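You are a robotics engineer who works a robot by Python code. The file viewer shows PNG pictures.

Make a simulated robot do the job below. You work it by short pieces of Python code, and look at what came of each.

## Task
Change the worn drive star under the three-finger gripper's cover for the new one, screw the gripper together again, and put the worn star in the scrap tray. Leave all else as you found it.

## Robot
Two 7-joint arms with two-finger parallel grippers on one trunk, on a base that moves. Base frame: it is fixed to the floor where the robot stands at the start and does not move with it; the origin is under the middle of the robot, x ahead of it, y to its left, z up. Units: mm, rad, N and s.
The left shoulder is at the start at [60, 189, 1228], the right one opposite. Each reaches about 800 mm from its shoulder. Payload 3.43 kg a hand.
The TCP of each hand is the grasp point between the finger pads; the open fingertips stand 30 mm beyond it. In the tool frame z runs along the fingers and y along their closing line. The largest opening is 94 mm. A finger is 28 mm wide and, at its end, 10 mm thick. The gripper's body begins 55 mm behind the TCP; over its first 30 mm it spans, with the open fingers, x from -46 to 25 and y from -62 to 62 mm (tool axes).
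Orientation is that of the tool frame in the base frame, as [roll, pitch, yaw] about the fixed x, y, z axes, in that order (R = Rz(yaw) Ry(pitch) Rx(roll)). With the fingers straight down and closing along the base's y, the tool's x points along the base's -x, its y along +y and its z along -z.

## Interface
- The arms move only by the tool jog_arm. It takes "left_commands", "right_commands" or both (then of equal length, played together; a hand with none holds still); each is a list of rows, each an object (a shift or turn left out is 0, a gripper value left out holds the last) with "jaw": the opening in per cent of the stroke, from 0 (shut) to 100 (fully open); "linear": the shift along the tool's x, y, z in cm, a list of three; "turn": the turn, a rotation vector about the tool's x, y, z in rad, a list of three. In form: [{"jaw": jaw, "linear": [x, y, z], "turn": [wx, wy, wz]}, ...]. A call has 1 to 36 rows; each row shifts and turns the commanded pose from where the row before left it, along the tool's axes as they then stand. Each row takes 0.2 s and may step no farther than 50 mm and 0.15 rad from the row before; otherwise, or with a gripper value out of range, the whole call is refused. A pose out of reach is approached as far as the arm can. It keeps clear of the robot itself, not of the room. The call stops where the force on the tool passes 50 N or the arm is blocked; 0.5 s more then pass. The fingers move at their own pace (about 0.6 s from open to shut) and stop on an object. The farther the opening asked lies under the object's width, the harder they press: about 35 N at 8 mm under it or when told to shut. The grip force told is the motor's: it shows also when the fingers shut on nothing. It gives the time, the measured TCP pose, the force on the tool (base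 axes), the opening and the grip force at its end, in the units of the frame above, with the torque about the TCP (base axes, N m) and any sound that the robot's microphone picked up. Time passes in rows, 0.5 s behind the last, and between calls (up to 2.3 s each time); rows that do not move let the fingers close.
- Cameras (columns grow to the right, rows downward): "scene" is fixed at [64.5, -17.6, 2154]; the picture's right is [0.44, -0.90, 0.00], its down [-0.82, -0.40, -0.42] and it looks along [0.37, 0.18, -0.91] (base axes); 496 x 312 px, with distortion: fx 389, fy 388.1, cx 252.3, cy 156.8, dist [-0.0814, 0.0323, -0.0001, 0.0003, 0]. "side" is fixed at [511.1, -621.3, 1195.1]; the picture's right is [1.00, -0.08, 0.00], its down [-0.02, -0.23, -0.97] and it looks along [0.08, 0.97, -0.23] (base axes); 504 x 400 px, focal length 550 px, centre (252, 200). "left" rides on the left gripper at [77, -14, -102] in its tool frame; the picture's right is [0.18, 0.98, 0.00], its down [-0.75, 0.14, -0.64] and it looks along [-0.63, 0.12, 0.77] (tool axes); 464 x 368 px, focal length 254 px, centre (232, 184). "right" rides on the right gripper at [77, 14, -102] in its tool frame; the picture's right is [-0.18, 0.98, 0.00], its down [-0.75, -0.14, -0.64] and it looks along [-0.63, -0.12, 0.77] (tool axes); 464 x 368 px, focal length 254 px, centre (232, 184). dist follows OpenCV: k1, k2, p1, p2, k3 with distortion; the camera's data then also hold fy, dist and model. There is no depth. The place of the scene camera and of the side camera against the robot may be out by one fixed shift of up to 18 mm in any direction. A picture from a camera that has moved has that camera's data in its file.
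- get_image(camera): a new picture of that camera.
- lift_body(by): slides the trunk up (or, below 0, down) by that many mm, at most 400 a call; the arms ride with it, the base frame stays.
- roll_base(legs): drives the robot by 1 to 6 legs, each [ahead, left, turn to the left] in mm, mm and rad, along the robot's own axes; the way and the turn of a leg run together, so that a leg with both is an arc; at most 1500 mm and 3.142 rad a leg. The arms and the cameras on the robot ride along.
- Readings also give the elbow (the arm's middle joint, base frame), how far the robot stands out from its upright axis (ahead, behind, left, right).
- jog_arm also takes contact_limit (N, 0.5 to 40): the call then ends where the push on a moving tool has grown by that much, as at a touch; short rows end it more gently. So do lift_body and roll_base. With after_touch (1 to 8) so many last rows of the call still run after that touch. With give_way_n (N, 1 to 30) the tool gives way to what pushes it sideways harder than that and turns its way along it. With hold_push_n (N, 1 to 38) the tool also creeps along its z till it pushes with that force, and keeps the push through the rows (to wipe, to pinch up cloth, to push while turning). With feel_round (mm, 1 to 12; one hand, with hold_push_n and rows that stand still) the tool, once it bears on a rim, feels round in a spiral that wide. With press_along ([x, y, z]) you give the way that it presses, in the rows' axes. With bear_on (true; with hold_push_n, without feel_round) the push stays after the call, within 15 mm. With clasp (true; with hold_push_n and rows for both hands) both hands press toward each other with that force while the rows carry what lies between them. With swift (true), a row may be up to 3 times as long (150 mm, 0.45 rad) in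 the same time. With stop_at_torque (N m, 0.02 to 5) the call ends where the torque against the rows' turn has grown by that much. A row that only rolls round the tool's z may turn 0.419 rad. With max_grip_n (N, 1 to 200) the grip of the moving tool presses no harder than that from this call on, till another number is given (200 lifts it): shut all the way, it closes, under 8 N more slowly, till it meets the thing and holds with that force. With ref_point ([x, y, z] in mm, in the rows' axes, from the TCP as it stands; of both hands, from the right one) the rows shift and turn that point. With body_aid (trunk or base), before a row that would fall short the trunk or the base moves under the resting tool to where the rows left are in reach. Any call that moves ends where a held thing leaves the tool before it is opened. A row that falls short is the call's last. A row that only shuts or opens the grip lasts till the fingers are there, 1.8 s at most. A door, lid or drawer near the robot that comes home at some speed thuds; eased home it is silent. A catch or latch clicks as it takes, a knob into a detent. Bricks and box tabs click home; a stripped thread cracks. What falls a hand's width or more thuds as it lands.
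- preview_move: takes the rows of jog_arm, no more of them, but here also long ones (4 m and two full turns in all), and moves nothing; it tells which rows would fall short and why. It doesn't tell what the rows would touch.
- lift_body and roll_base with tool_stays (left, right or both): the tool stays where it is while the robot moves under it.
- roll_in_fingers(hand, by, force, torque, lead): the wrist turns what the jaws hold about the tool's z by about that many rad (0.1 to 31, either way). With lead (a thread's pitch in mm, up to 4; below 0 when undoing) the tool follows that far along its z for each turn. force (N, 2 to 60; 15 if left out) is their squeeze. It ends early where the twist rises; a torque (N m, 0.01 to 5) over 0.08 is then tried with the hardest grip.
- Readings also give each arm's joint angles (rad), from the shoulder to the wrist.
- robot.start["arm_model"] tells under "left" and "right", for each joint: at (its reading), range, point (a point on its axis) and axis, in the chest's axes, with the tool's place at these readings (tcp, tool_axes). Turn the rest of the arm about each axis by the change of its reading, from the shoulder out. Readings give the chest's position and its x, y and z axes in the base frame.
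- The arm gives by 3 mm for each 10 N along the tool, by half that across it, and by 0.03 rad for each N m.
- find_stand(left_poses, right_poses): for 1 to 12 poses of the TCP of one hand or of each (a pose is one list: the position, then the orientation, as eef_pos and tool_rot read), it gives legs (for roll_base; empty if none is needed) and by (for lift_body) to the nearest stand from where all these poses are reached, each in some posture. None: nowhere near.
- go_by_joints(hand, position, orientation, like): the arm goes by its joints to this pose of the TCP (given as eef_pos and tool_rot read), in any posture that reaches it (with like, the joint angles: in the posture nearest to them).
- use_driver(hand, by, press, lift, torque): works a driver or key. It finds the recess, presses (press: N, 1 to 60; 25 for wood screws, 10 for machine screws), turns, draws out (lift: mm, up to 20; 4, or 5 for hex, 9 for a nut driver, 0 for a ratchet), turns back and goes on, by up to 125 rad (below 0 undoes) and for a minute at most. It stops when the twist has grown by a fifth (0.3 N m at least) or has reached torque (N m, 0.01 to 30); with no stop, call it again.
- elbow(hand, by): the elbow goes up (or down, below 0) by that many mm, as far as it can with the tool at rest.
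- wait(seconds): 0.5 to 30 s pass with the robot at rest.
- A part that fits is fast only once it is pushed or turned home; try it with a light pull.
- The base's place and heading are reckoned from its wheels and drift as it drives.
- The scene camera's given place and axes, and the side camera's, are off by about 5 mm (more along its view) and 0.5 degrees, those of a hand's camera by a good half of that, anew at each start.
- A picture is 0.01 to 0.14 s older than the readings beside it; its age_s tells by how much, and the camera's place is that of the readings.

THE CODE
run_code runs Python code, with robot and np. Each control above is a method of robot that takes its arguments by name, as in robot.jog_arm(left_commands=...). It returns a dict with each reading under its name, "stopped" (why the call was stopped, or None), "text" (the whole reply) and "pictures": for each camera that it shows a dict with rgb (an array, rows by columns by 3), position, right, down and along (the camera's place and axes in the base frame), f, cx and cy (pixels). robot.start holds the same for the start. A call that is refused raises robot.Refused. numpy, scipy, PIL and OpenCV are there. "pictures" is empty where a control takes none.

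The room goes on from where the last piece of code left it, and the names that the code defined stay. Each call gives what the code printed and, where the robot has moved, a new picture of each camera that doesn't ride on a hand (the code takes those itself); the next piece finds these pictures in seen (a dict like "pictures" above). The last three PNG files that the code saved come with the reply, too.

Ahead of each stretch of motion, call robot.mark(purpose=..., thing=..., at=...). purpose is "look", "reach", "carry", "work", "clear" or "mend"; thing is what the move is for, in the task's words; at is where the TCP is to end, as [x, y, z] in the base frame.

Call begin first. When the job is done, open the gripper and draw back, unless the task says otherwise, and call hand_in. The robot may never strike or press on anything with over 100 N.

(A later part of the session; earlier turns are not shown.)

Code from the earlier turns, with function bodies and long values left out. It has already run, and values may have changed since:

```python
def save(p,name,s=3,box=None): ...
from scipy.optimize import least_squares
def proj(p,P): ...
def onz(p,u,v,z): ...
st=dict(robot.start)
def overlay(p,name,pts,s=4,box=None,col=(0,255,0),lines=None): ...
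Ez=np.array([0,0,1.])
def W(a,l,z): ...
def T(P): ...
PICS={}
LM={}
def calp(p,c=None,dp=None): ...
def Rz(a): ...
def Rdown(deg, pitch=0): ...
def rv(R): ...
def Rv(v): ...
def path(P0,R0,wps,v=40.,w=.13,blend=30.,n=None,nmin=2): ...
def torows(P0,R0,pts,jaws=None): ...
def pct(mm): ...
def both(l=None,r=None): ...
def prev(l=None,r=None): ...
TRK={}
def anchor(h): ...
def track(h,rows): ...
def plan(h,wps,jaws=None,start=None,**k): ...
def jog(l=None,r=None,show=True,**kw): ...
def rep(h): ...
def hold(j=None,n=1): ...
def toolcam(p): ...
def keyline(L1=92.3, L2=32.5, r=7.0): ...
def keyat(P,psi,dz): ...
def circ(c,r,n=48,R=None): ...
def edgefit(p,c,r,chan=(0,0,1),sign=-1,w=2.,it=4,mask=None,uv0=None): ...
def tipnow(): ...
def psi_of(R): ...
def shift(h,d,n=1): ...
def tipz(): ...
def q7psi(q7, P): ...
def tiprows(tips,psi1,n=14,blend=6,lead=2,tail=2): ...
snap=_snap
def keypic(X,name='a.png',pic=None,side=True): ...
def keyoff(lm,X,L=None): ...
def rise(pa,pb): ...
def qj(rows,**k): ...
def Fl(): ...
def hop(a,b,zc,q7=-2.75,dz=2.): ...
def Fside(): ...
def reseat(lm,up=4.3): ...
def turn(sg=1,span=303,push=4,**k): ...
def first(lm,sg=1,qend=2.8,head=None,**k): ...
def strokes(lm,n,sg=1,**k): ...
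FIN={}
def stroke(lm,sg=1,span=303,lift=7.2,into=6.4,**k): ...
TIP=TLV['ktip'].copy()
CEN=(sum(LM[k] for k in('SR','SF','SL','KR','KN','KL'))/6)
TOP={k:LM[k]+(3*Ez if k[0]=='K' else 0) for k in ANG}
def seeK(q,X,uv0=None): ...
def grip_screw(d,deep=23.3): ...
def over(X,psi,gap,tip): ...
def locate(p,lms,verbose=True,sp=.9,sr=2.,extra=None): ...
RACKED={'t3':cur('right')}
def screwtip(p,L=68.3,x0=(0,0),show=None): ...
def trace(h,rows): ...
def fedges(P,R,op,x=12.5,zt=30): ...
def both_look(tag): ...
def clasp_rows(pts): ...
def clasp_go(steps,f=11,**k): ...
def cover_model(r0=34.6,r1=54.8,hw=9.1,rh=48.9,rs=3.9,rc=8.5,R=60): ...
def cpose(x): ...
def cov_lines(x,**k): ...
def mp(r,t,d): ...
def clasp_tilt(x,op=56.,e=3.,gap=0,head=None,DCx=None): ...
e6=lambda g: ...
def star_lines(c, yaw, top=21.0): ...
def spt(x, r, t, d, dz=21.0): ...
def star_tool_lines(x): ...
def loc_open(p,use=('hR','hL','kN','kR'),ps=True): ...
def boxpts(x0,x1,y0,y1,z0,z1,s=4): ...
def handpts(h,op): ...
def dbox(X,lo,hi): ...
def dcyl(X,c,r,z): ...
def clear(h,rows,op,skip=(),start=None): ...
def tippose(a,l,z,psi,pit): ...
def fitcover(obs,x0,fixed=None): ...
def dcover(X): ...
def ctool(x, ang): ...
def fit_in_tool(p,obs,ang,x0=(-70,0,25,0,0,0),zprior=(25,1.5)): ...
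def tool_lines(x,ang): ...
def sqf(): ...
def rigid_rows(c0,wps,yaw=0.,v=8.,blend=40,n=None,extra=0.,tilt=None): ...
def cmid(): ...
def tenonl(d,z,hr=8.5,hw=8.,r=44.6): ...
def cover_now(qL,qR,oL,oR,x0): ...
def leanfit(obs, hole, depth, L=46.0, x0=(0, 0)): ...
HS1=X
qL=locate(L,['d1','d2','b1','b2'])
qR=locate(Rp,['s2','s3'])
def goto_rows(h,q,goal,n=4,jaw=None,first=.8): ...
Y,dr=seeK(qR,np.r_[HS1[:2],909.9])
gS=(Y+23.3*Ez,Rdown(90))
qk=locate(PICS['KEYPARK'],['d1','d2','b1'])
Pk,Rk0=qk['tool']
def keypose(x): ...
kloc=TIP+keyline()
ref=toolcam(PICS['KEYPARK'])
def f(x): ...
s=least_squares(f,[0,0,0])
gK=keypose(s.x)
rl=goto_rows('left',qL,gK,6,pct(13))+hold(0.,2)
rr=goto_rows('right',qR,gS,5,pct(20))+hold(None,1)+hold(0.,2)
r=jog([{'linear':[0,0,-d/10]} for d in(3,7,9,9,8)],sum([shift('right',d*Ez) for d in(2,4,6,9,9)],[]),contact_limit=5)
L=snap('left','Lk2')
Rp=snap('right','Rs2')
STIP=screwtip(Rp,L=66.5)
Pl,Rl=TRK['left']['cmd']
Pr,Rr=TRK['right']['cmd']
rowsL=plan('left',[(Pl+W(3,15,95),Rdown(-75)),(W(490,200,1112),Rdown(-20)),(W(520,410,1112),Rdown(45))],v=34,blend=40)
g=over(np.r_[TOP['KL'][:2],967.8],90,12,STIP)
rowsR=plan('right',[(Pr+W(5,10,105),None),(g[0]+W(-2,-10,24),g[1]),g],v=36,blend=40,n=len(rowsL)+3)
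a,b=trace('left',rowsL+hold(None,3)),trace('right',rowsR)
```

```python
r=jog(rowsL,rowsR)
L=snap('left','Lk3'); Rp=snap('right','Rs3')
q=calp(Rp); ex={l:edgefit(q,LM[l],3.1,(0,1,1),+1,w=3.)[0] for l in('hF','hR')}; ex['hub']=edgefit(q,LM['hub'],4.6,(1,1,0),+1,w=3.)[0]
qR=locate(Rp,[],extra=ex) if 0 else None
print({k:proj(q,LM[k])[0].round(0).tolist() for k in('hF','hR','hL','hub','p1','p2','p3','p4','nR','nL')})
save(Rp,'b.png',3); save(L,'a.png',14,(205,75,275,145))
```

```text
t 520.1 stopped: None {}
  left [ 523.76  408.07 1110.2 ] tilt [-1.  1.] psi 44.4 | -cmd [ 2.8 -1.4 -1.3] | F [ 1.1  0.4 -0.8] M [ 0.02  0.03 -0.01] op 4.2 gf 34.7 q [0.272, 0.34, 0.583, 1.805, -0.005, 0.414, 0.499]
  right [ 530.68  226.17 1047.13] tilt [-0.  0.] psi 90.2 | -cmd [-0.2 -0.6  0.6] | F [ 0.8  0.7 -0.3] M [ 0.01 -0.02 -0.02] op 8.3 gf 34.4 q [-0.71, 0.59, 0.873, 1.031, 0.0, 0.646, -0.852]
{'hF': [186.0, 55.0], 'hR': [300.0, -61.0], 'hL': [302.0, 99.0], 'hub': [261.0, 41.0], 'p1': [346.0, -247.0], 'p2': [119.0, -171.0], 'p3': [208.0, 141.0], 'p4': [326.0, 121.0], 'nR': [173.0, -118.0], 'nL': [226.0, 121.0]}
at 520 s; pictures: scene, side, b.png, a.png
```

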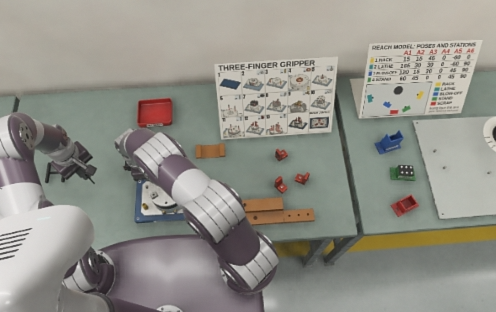

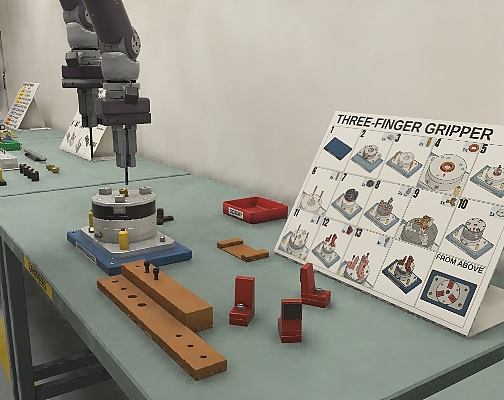

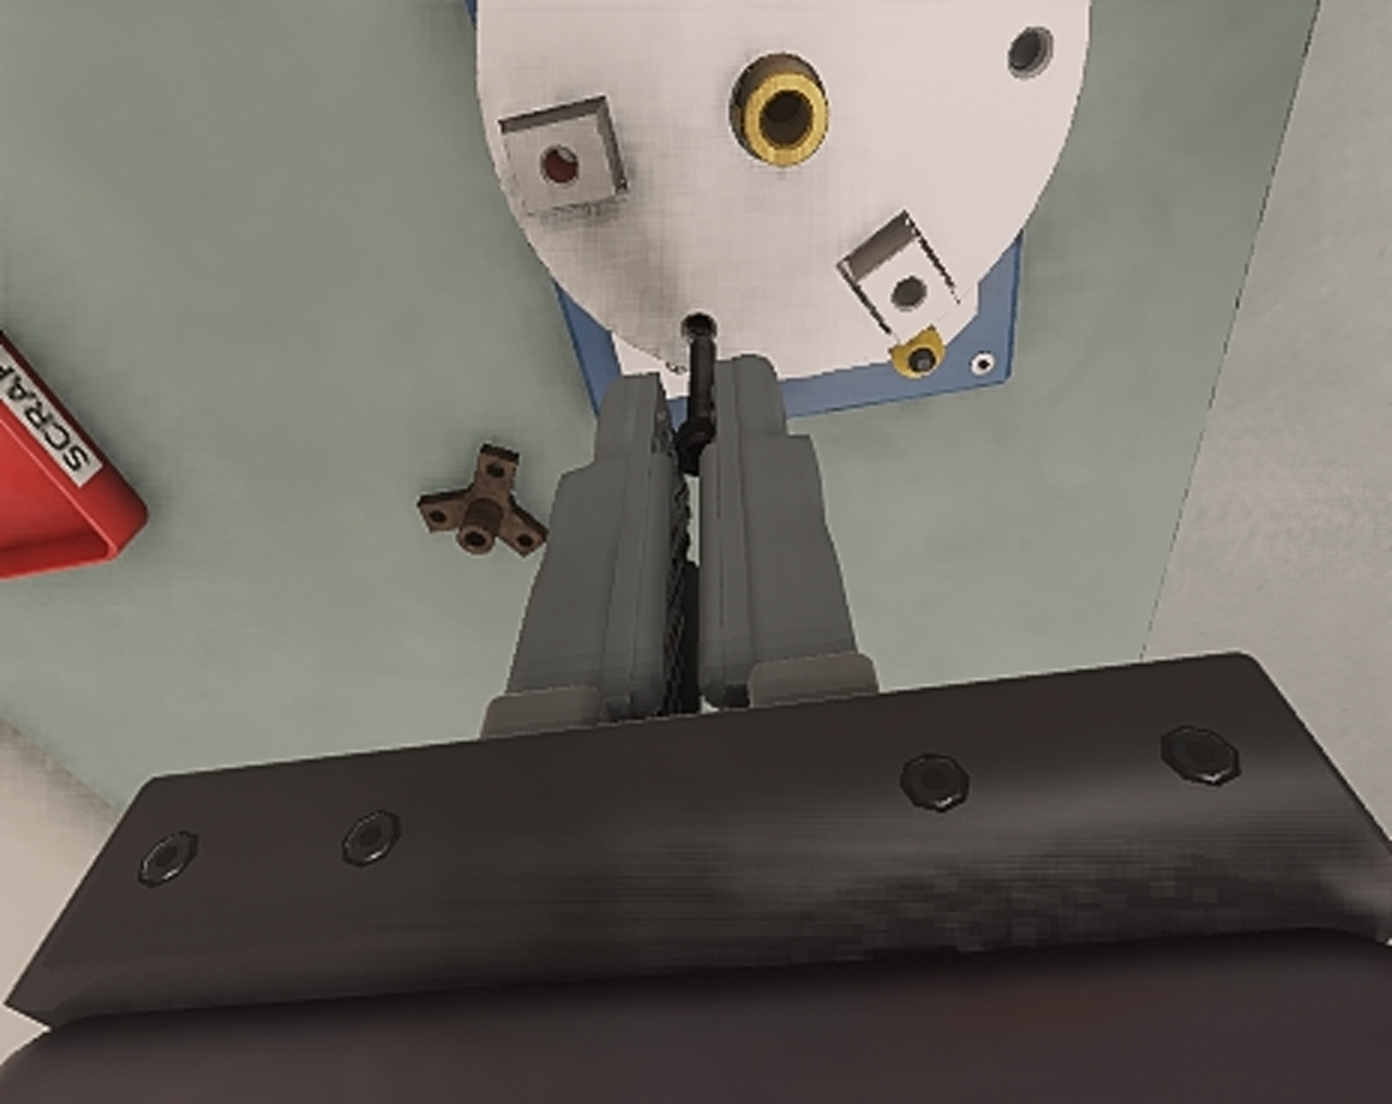

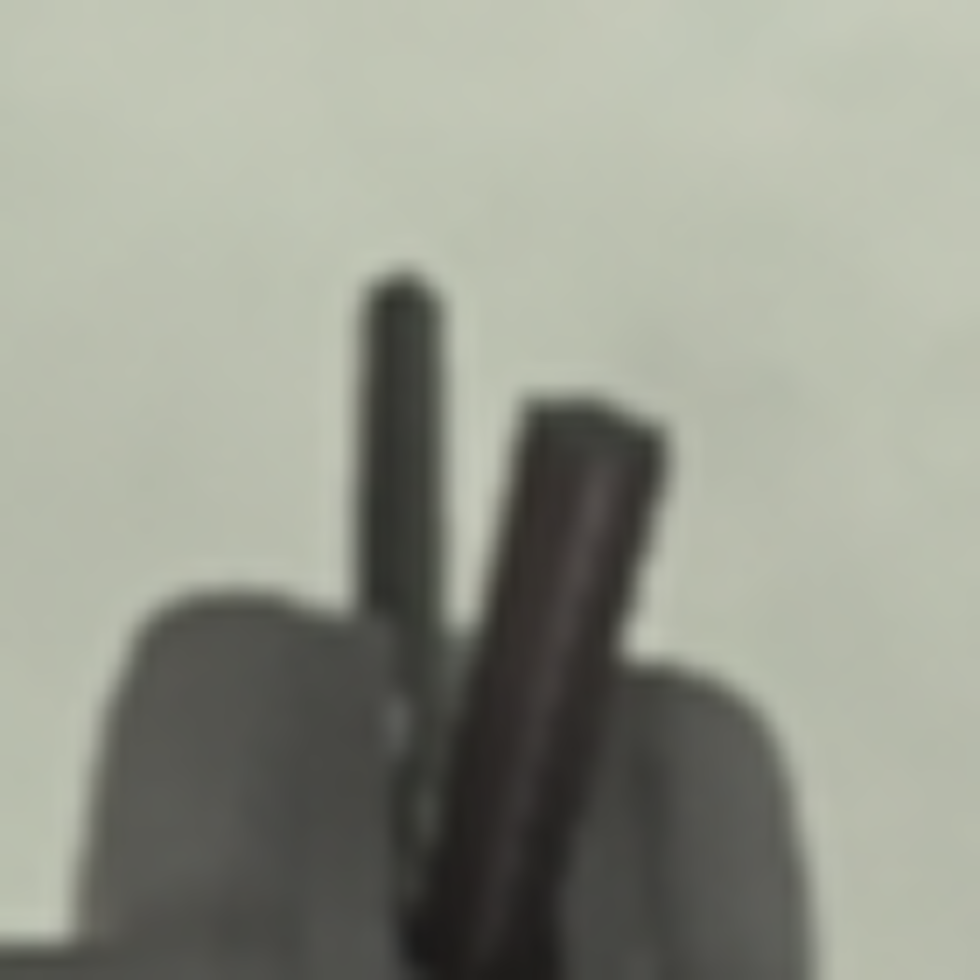

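```python
def loc_cov(p,use,ps=()):
    q=calp(p); ex={}
    for l in use: ex[l]=edgefit(q,LM[l],4.6,(1,1,0),+1,w=3.)[0] if l=='hub' else edgefit(q,LM[l],3.2,(0,1,1),+1,w=3.)[0]
    return locate(p,list(ps),extra=ex)
qR=loc_cov(Rp,('hF','hL','hub'),('p4',)); P,R=qR['tool']
HN={k:np.r_[TOP[k][:2],967.8] for k in('KL','KN','KR')}
def covhole(q,k,mask=None):
    uv,dr=edgefit(q,HN[k],4.1,(1,1,1),+1,w=3.,mask=mask); X=onz(q,*uv,967.8); print(k,'cover hole - axis',T(X-HN[k]).round(2),'dr %.2f'%dr); return X
XN=covhole(qR,'KN'); u0=proj(qR,HN['KL'])[0]; XL=covhole(qR,'KL',lambda U:U[:,1]<u0[1]+2)
STIP=np.array([0,.15,66.5]); print('tip-axis',T(P+R@STIP-HN['KL']).round(2))
overlay(qR,'b.png',[P+R@STIP],9,(160,5,360,150),lines=[circ(HN[k],4.1) for k in HN]+[circ(P+R@STIP,2.8),circ(LM['hub'],8),circ(np.r_[CEN[:2],967.8],60,120),circ(np.r_[CEN[:2],967.8],9.2)])
```

```text
locate [-0.19  0.06  1.01 -0.85  2.03  0.33] res {'p4': 0.2, 'hF': 0.1, 'hL': 0.2, 'hub': 0.2}
KN cover hole - axis [ 0.71 -0.25  0.  ] dr 0.39
KL cover hole - axis [0.74 0.95 0.  ] dr 0.46
tip-axis [-0.49 -0.86 13.36]
at 520 s; pictures: b.png
```

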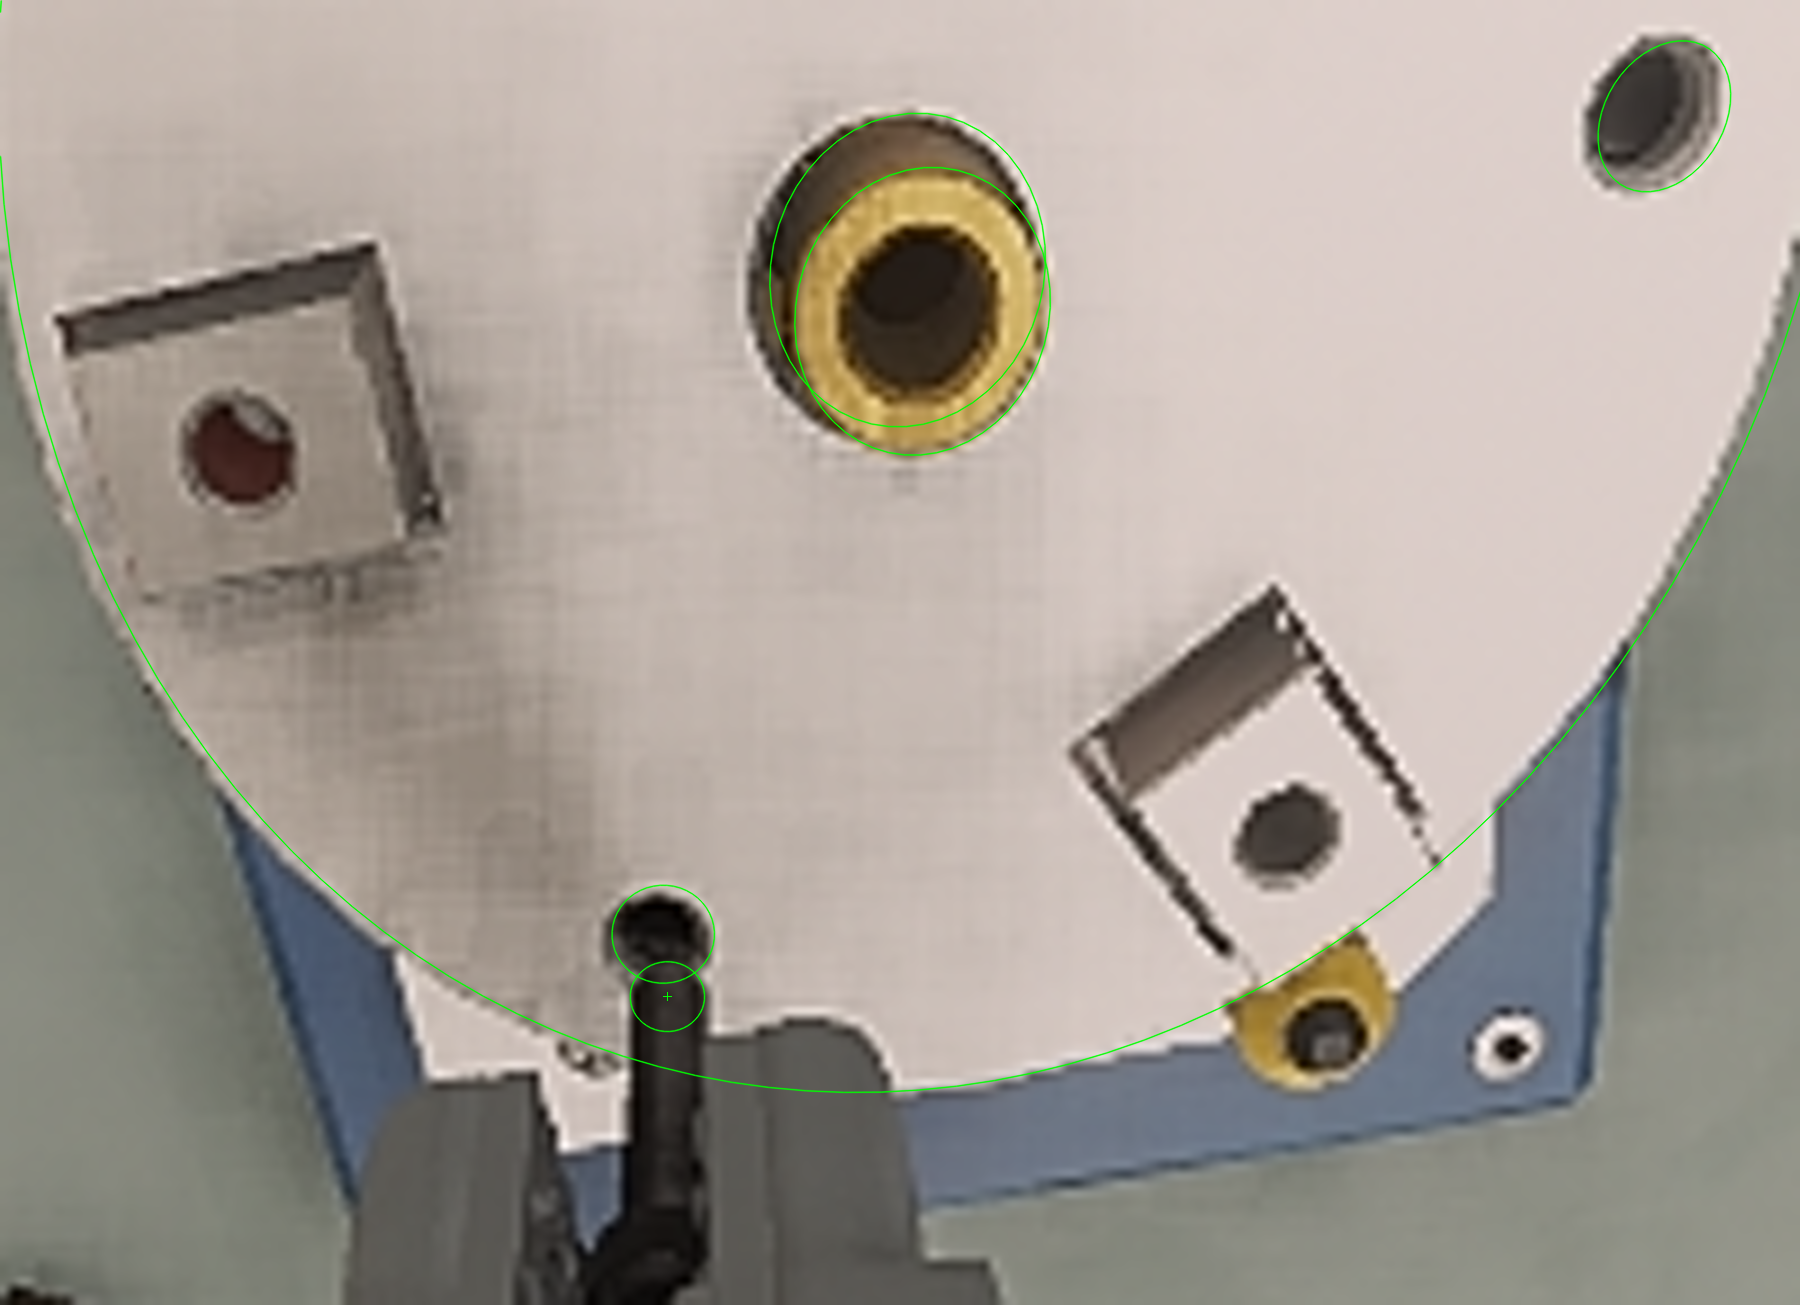

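```python
import inspect
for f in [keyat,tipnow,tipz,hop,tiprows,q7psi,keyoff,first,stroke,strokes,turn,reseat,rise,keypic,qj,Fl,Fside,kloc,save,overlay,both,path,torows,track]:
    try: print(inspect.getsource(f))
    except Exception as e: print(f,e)
print(FIN)
rep('left');rep('right')
p=snap('right','Rx0'); s=snap('side','Sx0')
```

```text
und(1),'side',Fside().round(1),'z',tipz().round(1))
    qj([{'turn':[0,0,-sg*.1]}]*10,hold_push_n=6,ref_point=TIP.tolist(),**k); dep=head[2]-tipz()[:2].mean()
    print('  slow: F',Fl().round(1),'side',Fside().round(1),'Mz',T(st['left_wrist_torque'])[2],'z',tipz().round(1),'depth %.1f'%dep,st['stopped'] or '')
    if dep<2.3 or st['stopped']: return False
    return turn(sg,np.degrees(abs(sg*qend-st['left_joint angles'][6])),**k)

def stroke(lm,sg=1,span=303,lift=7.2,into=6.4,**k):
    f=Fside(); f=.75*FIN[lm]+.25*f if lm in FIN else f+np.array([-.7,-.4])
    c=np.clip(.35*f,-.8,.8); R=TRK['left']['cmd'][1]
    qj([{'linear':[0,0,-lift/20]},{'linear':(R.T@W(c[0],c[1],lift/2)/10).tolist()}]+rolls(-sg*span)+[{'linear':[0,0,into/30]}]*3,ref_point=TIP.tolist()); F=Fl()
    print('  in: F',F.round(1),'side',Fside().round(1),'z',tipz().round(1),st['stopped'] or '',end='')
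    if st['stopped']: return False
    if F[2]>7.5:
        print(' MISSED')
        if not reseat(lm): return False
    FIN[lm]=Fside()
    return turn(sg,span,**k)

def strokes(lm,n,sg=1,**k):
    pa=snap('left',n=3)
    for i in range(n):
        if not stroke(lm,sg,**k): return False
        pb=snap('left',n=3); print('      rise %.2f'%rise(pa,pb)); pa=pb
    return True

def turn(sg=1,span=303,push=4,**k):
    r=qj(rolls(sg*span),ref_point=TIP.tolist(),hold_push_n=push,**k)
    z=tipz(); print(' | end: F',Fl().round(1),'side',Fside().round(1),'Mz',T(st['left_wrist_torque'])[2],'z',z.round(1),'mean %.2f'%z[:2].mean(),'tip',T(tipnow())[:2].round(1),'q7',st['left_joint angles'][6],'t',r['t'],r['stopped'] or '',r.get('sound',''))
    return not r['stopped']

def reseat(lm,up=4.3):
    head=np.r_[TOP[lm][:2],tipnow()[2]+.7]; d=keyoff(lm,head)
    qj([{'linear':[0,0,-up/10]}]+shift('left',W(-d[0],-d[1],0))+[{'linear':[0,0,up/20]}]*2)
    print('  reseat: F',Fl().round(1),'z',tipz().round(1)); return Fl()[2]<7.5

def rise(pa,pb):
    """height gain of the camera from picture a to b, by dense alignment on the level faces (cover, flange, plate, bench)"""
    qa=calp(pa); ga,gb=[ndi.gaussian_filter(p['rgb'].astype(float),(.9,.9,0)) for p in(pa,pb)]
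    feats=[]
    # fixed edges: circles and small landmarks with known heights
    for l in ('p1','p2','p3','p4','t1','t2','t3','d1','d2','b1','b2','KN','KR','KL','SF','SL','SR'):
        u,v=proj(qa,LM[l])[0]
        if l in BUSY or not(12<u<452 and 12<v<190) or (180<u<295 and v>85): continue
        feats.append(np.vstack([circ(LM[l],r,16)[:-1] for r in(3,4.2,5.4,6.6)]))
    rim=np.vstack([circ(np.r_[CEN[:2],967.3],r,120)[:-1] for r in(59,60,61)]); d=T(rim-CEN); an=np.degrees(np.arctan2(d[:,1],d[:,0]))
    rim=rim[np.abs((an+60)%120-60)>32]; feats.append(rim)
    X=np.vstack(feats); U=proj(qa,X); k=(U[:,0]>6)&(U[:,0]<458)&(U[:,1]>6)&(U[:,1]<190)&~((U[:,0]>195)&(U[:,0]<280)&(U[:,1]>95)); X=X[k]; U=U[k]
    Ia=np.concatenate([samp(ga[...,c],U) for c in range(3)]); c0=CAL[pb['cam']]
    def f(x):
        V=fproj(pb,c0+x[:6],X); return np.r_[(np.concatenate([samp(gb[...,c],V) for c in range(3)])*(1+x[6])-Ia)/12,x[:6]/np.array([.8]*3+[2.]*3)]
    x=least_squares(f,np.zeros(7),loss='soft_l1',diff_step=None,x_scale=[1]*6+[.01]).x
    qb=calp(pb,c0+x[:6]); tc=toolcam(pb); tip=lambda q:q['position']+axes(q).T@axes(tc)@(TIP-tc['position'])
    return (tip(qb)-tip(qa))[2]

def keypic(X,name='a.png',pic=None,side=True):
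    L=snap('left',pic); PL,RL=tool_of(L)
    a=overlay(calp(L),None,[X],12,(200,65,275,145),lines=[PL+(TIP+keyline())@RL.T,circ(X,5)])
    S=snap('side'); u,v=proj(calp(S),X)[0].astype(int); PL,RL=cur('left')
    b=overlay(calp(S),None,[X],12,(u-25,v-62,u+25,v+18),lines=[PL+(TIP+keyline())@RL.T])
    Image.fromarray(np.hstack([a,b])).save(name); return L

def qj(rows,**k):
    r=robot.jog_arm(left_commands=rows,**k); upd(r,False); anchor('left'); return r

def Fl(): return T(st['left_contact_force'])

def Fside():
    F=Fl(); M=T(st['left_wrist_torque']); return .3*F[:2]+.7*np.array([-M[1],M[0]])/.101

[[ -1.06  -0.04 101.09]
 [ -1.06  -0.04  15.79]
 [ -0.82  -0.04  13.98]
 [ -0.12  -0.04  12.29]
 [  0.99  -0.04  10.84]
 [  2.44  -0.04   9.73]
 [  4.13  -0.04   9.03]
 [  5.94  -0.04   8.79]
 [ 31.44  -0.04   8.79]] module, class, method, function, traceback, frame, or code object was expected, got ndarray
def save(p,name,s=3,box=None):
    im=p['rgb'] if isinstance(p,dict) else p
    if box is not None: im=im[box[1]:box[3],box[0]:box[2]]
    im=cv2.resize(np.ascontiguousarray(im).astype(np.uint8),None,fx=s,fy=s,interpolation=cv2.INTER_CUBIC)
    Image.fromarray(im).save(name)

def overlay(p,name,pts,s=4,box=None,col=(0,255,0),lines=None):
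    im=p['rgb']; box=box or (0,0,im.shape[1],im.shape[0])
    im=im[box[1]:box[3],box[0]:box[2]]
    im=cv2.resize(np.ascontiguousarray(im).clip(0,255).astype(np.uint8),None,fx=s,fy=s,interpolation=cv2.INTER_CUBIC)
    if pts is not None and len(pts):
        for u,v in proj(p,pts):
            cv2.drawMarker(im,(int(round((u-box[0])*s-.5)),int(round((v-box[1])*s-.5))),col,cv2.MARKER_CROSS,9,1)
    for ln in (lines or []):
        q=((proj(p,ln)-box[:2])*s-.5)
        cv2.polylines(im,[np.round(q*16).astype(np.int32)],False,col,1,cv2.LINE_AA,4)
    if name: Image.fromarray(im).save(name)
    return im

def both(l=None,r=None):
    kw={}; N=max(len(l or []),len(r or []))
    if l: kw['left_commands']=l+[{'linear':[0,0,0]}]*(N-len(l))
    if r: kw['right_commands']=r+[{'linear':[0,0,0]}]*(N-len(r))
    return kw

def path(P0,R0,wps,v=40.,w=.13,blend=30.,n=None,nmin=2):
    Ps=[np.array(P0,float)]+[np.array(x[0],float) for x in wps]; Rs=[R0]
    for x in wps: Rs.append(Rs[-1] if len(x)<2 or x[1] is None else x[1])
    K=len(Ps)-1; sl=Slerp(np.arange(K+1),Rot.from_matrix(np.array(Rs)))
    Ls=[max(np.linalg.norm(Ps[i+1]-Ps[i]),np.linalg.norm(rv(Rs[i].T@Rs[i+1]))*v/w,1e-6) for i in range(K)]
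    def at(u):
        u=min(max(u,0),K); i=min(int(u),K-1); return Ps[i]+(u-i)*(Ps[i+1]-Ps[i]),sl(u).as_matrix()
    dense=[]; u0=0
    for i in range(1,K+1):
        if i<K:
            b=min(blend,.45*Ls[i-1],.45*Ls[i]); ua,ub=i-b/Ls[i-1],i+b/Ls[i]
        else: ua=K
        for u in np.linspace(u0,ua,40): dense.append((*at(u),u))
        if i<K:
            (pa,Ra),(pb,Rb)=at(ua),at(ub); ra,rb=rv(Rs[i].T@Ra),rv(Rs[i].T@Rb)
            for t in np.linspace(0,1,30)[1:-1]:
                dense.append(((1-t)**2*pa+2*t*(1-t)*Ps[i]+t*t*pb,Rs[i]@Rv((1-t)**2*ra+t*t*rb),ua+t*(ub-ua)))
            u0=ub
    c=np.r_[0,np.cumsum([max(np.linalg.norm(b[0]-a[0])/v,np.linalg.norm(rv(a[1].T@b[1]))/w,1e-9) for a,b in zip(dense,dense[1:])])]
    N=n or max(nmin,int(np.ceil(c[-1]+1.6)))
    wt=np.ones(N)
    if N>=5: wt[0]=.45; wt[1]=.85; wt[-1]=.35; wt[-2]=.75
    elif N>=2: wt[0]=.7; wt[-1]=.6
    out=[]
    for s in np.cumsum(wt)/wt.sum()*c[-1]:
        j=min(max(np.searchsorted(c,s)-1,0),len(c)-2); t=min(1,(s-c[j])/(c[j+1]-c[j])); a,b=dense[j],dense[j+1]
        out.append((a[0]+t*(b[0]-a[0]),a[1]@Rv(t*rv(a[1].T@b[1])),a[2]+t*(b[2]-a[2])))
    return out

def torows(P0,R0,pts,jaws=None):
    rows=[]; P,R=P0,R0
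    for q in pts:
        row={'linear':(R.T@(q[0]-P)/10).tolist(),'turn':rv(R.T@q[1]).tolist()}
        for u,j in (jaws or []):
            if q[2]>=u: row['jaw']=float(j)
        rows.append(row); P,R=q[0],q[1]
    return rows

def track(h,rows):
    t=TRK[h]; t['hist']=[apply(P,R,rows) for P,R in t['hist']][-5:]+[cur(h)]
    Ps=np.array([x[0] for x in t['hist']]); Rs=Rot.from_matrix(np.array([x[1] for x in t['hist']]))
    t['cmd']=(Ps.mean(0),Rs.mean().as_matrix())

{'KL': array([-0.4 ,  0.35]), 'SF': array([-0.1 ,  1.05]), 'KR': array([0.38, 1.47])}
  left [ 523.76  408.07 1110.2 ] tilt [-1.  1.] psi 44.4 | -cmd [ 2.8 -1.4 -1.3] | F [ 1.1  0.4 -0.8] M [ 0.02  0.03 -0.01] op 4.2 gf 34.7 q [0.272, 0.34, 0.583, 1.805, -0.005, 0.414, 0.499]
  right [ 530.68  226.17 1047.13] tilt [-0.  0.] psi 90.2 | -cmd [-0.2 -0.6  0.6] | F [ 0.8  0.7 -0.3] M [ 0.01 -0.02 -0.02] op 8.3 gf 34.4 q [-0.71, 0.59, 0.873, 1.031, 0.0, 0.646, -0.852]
at 520 s; pictures: none, as the robot has not moved
```

```python
save(PICS['Rx0'],'a.png',2); save(PICS['Sx0'],'b.png',2)
```

```text
at 520 s; pictures: a.png, b.png
```

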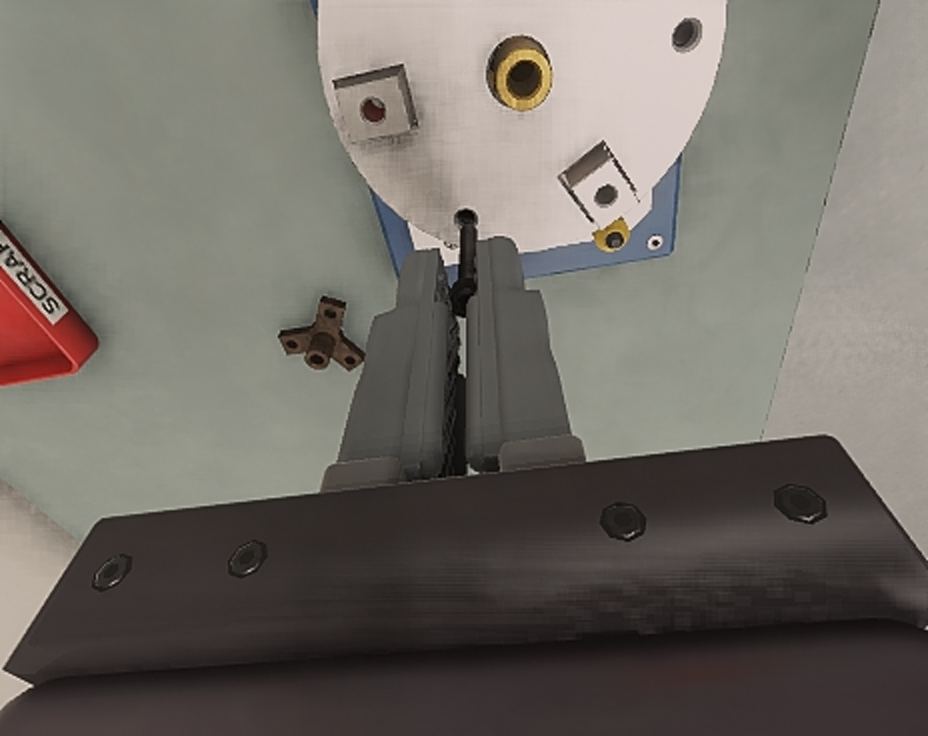

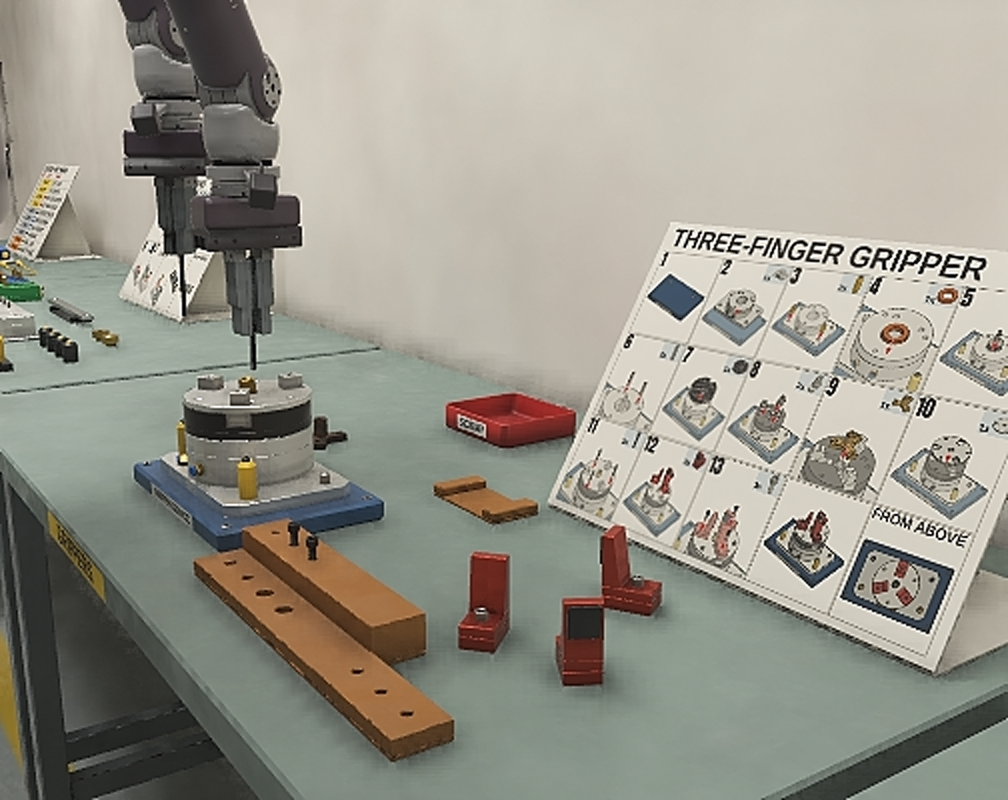

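```python
robot.mark(purpose='carry',thing='long black screw into the cover',at=(HN['KL']+np.array([0,0,33.])).tolist())
rows=shift('right',W(.8,1.1,-6))+shift('right',W(0,0,-10.5),3)+shift('right',W(-.35,-.45,-4))+shift('right',W(0,0,-26.5),6)
r=jog(None,rows,contact_limit=3)
p=snap('right','Rx1'); save(p,'a.png',4,(150,0,350,200)); s=snap('side','Sx1'); save(s,'b.png',6,(70,130,190,250))
```

```text
t 523.2 stopped: stopped in row 11 (right hand): the force on the tool changed by as much as was asked; the commanded pose now lies on the row's line, as far along as the tool got {'stopped in row 11 (right hand)': "the force on the tool changed by as much as was asked; the commanded pose now lies on the row's line, as far along as the tool got"}
  right [530.45 226.81 998.91] tilt [-1. -1.] psi 90.2 | -cmd [0. 0. 0.] | F [-2.8  0.7  0. ] M [ 0.    0.04 -0.01] op 8.3 gf 34.8 q [-0.71, 0.735, 0.867, 0.956, 0.0, 0.583, -0.853]
at 523 s; pictures: scene, side, a.png, b.png
```

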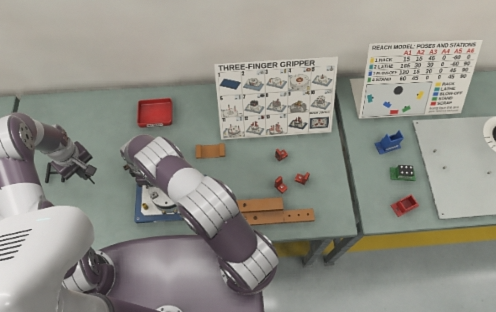

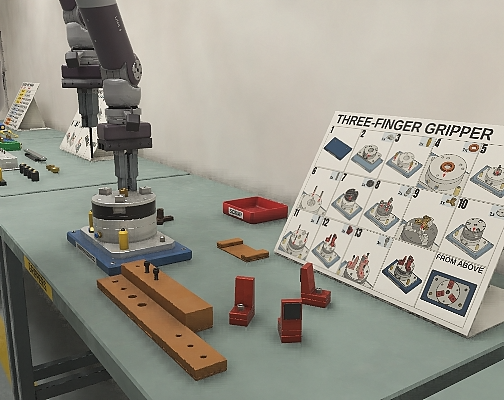

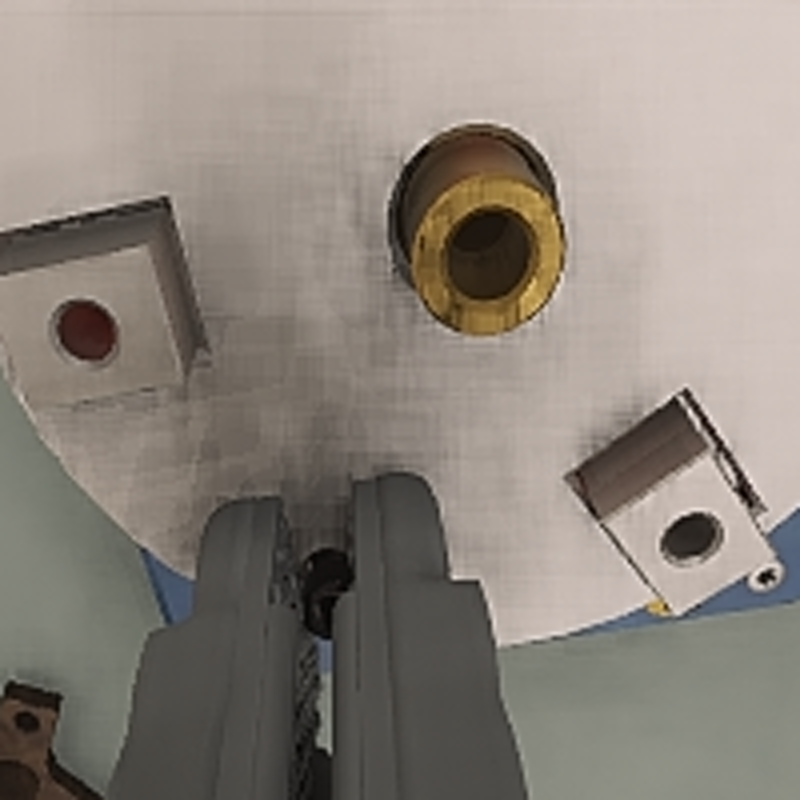

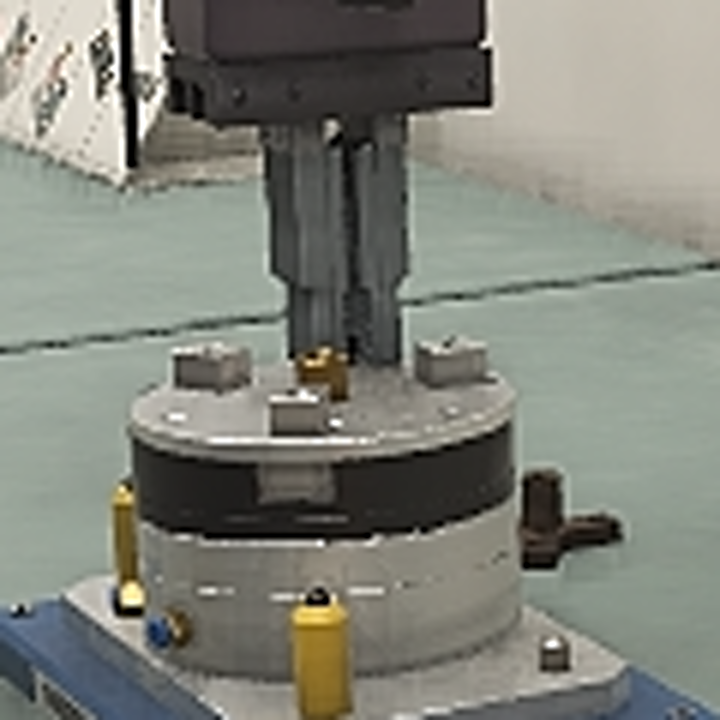

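```python
P,R=TRK['right']['cmd']
tgt=np.r_[RACKED['t2'][0][:2],952.]
wps=[(np.r_[P[:2],1035.],R),(W(475,40,1030),Rdown(90)),(np.r_[tgt[:2],985.],Rdown(90)),(tgt,Rdown(90))]
rows=hold(pct(20),2)+plan('right',wps,blend=22)
print(len(rows)); prev(None,rows)
robot.mark(purpose='reach',thing='second long black screw in the rack',at=RACKED['t2'][0].tolist())
r=jog(None,rows)
p=snap('right','Rx2'); q=calp(p); overlay(q,'a.png',[LM[l] for l in('t1','t2','t3','d1','d2','b1','b2','s1','s2','s3')]+[np.r_[LM['t2'][:2],909.5],np.r_[LM['t3'][:2],909.5]],3,(60,0,410,230))
s=snap('side','Sx2'); overlay(calp(s),'b.png',[TOP['KL']+4*Ez],8,(80,160,180,240))
```

```text
13
0 13 every row is in reach
t 526.7 stopped: None {}
  right [457.35 -31.49 953.16] tilt [-1. -4.] psi 89.5 | -cmd [0.1 0.4 0.6] | F [-1.1  0.3 -0.3] M [ 0.03  0.01 -0.01] op 20.5 gf 0.1 q [-0.124, 0.361, 1.318, 1.405, -0.059, 0.058, -1.372]
at 527 s; pictures: scene, side, a.png, b.png
```

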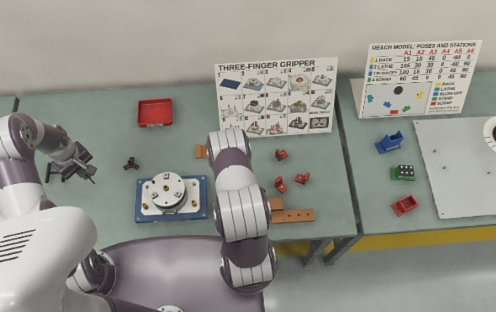

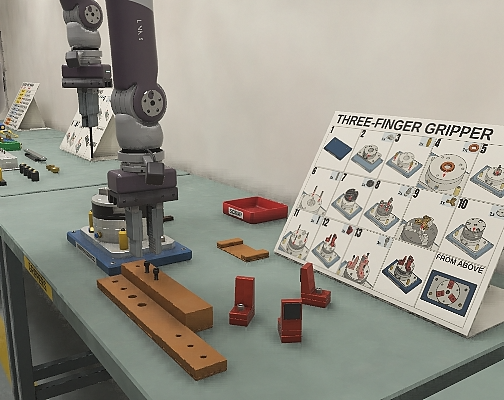

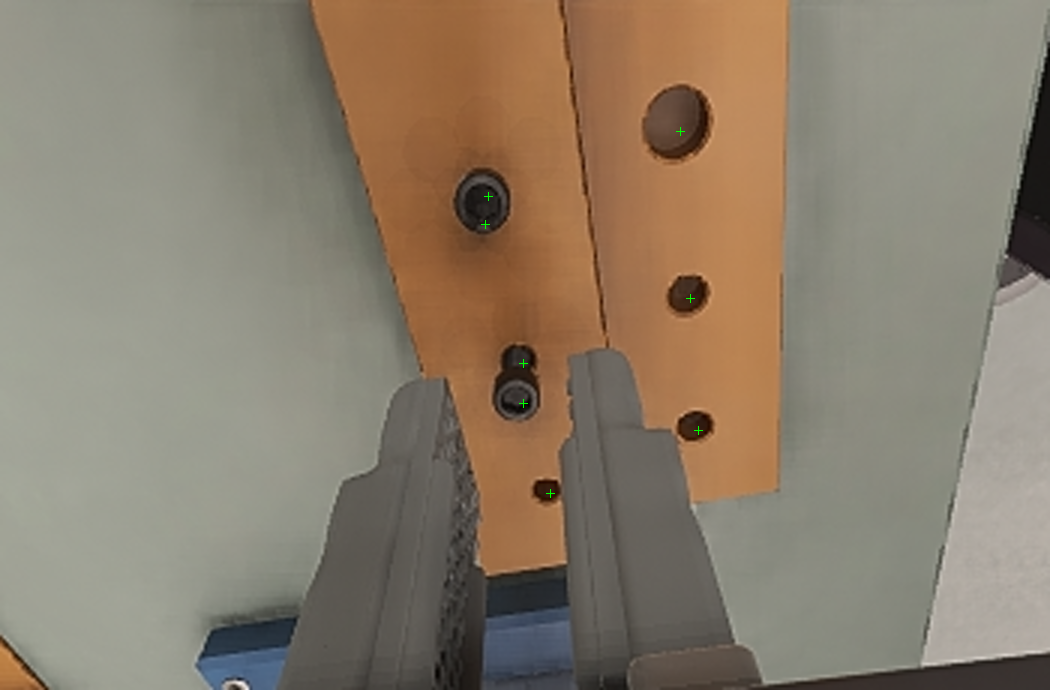

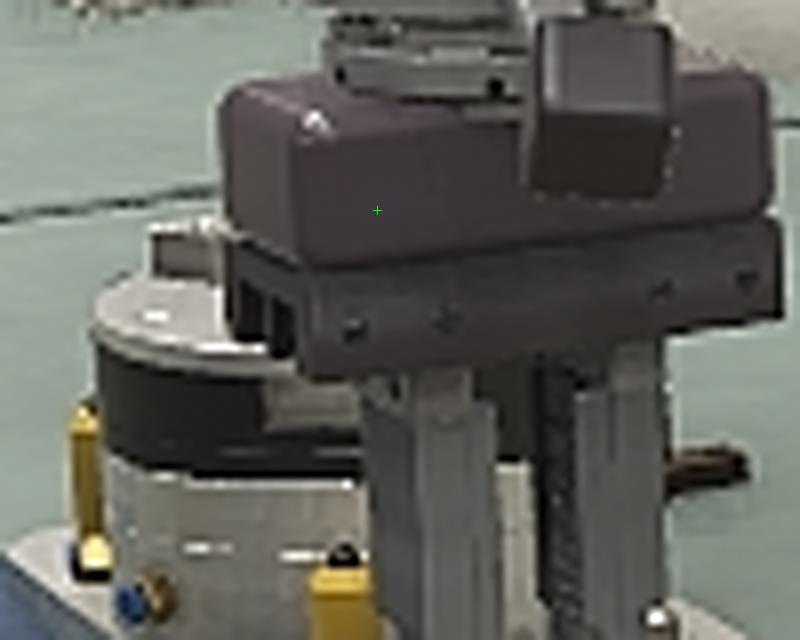

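```python
p=PICS['Rx2']
q=locate(p,['t1','d1','d2','b1'])
H2=np.r_[LM['t2'][:2],909.5]
uv,dr=edgefit(q,H2,4.8,(1,.3,0),+1,w=2.5,mask=lambda U:U[:,1]>U[:,1].mean()-2); X=onz(q,*uv,909.5); print(T(X-H2),dr)
overlay(q,'a.png',[X,H2],12,(205,95,265,155),lines=[circ(X,5),circ(X-6*Ez,5),circ(LM['t2'],3.5)])
P,R=q['tool']; print('in tool',R.T@(X-P),R.T@(H2-P))
```

```text
locate [ 0.85  0.6   1.44  0.9  -1.2   0.36] res {'t1': 0.1, 'd1': 0.4, 'd2': 0.3, 'b1': 0.3}
[0.57 0.39 0.  ] 0.15610631136596395
in tool [-0.58 -1.22 43.56] [-0.19 -0.66 43.56]
at 527 s; pictures: a.png
```

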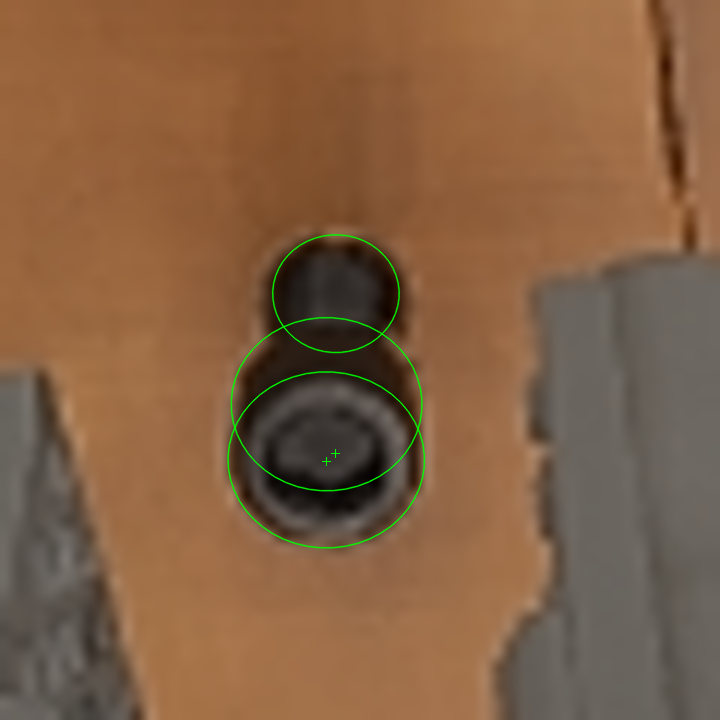

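```python
grip_screw(np.array([-.4,-.95,43.56]))
assert 7.5<st['right_opening']<9.5
P,R=TRK['right']['cmd']; G2=(P.copy(),R.copy())
Pe,Re=over(HN['KR'],90,11,STIP)
wps=[(P+42*Ez,R),(P+75*Ez+W(6,14,0),R),(np.r_[(Pe-W(22,62,0))[:2],1060.],Re),(np.r_[Pe[:2],1060.],Re),(Pe,Re)]
rows=plan('right',wps,blend=14,v=36)
prev(None,rows)
robot.mark(purpose='carry',thing='second long black screw to the cover',at=(Pe-46*Ez).tolist())
r=jog(None,rows)
p=snap('right','Rx3'); q=calp(p); overlay(q,'a.png',[HN['KR'],HN['KN'],TOP['KL']+4*Ez]+[LM[l] for l in('p1','p2','p3','p4','hF','hR','hL','hub')],3,(60,0,410,230))
s=snap('side','Sx3'); overlay(calp(s),'b.png',[TOP['KL']+4*Ez,HN['KR']],8,(80,140,180,240))
```

```text
t 527.4 stopped: None {}
  right [458.11 -31.89 940.62] tilt [-1. -6.] psi 89.6 | -cmd [ 0.  -0.2  5.5] | F [-0.2  0.6 22.7] M [ 0.01  0.06 -0.01] op 0.0 gf 24.2 q [-0.12, 0.372, 1.354, 1.346, -0.052, 0.072, -1.381]
Traceback (most recent call last):
  File "code148", line 2, in <module>
    assert 7.5<st['right_opening']<9.5
           ^^^^^^^^^^^^^^^^^^^^^^^^^^^
AssertionError
at 527 s; pictures: scene, side
```

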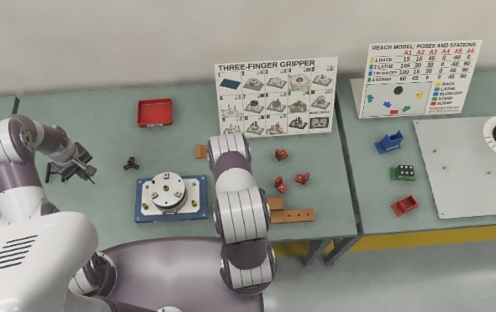

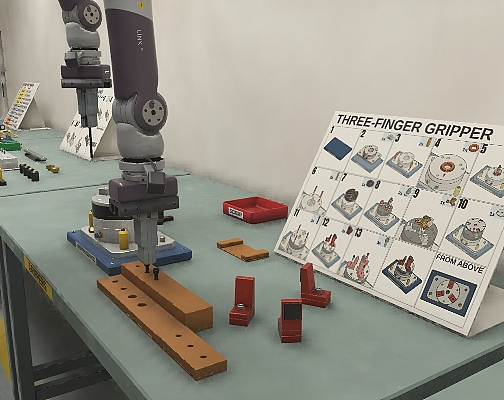

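```python
robot.mark(purpose='mend',thing='second long black screw in the rack',at=RACKED['t2'][0].tolist())
anchor('right')
r=jog(None,[{'linear':[0,0,-.9]},{'linear':[0,0,0],'jaw':pct(18)},{'linear':[0,0,0]}])
p=snap('right','Rx4'); q=locate(p,['t1','d1','d2','b1'])
uv,dr=edgefit(q,H2,4.8,(1,.3,0),+1,w=2.5,mask=lambda U:U[:,1]>U[:,1].mean()-2); X=onz(q,*uv,909.5); print(T(X-H2),dr)
overlay(q,'a.png',[X,H2],10,(195,90,275,165),lines=[circ(X,5),circ(X-6*Ez,5),circ(LM['t2'],3.5)])
P,R=q['tool']; print('in tool',R.T@(X-P),R.T@(H2-P))
```

```text
t 528.2 stopped: None {'left_mean force': [0.23, 0.1, -0.36], 'right_mean force': [0.29, -0.13, 0.18]}
  right [458.7  -32.4  941.18] tilt [ 0. -7.] psi 89.6 | -cmd [ 0.3 -0.3 -4.2] | F [-0.4 -0.3 -0.3] M [ 0.01 -0.03 -0.02] op 18.0 gf 0.1 q [-0.12, 0.356, 1.358, 1.358, -0.063, 0.072, -1.372]
locate [ 1.45  0.14  0.48  0.46 -2.19  0.4 ] res {'t1': 0.2, 'd1': 0.2, 'd2': 0.4, 'b1': 0.4}
[0.57 0.56 0.  ] 0.14539804032217546
in tool [-2.09 -0.19 32.4 ] [-1.53  0.37 32.41]
at 528 s; pictures: scene, side, a.png
```

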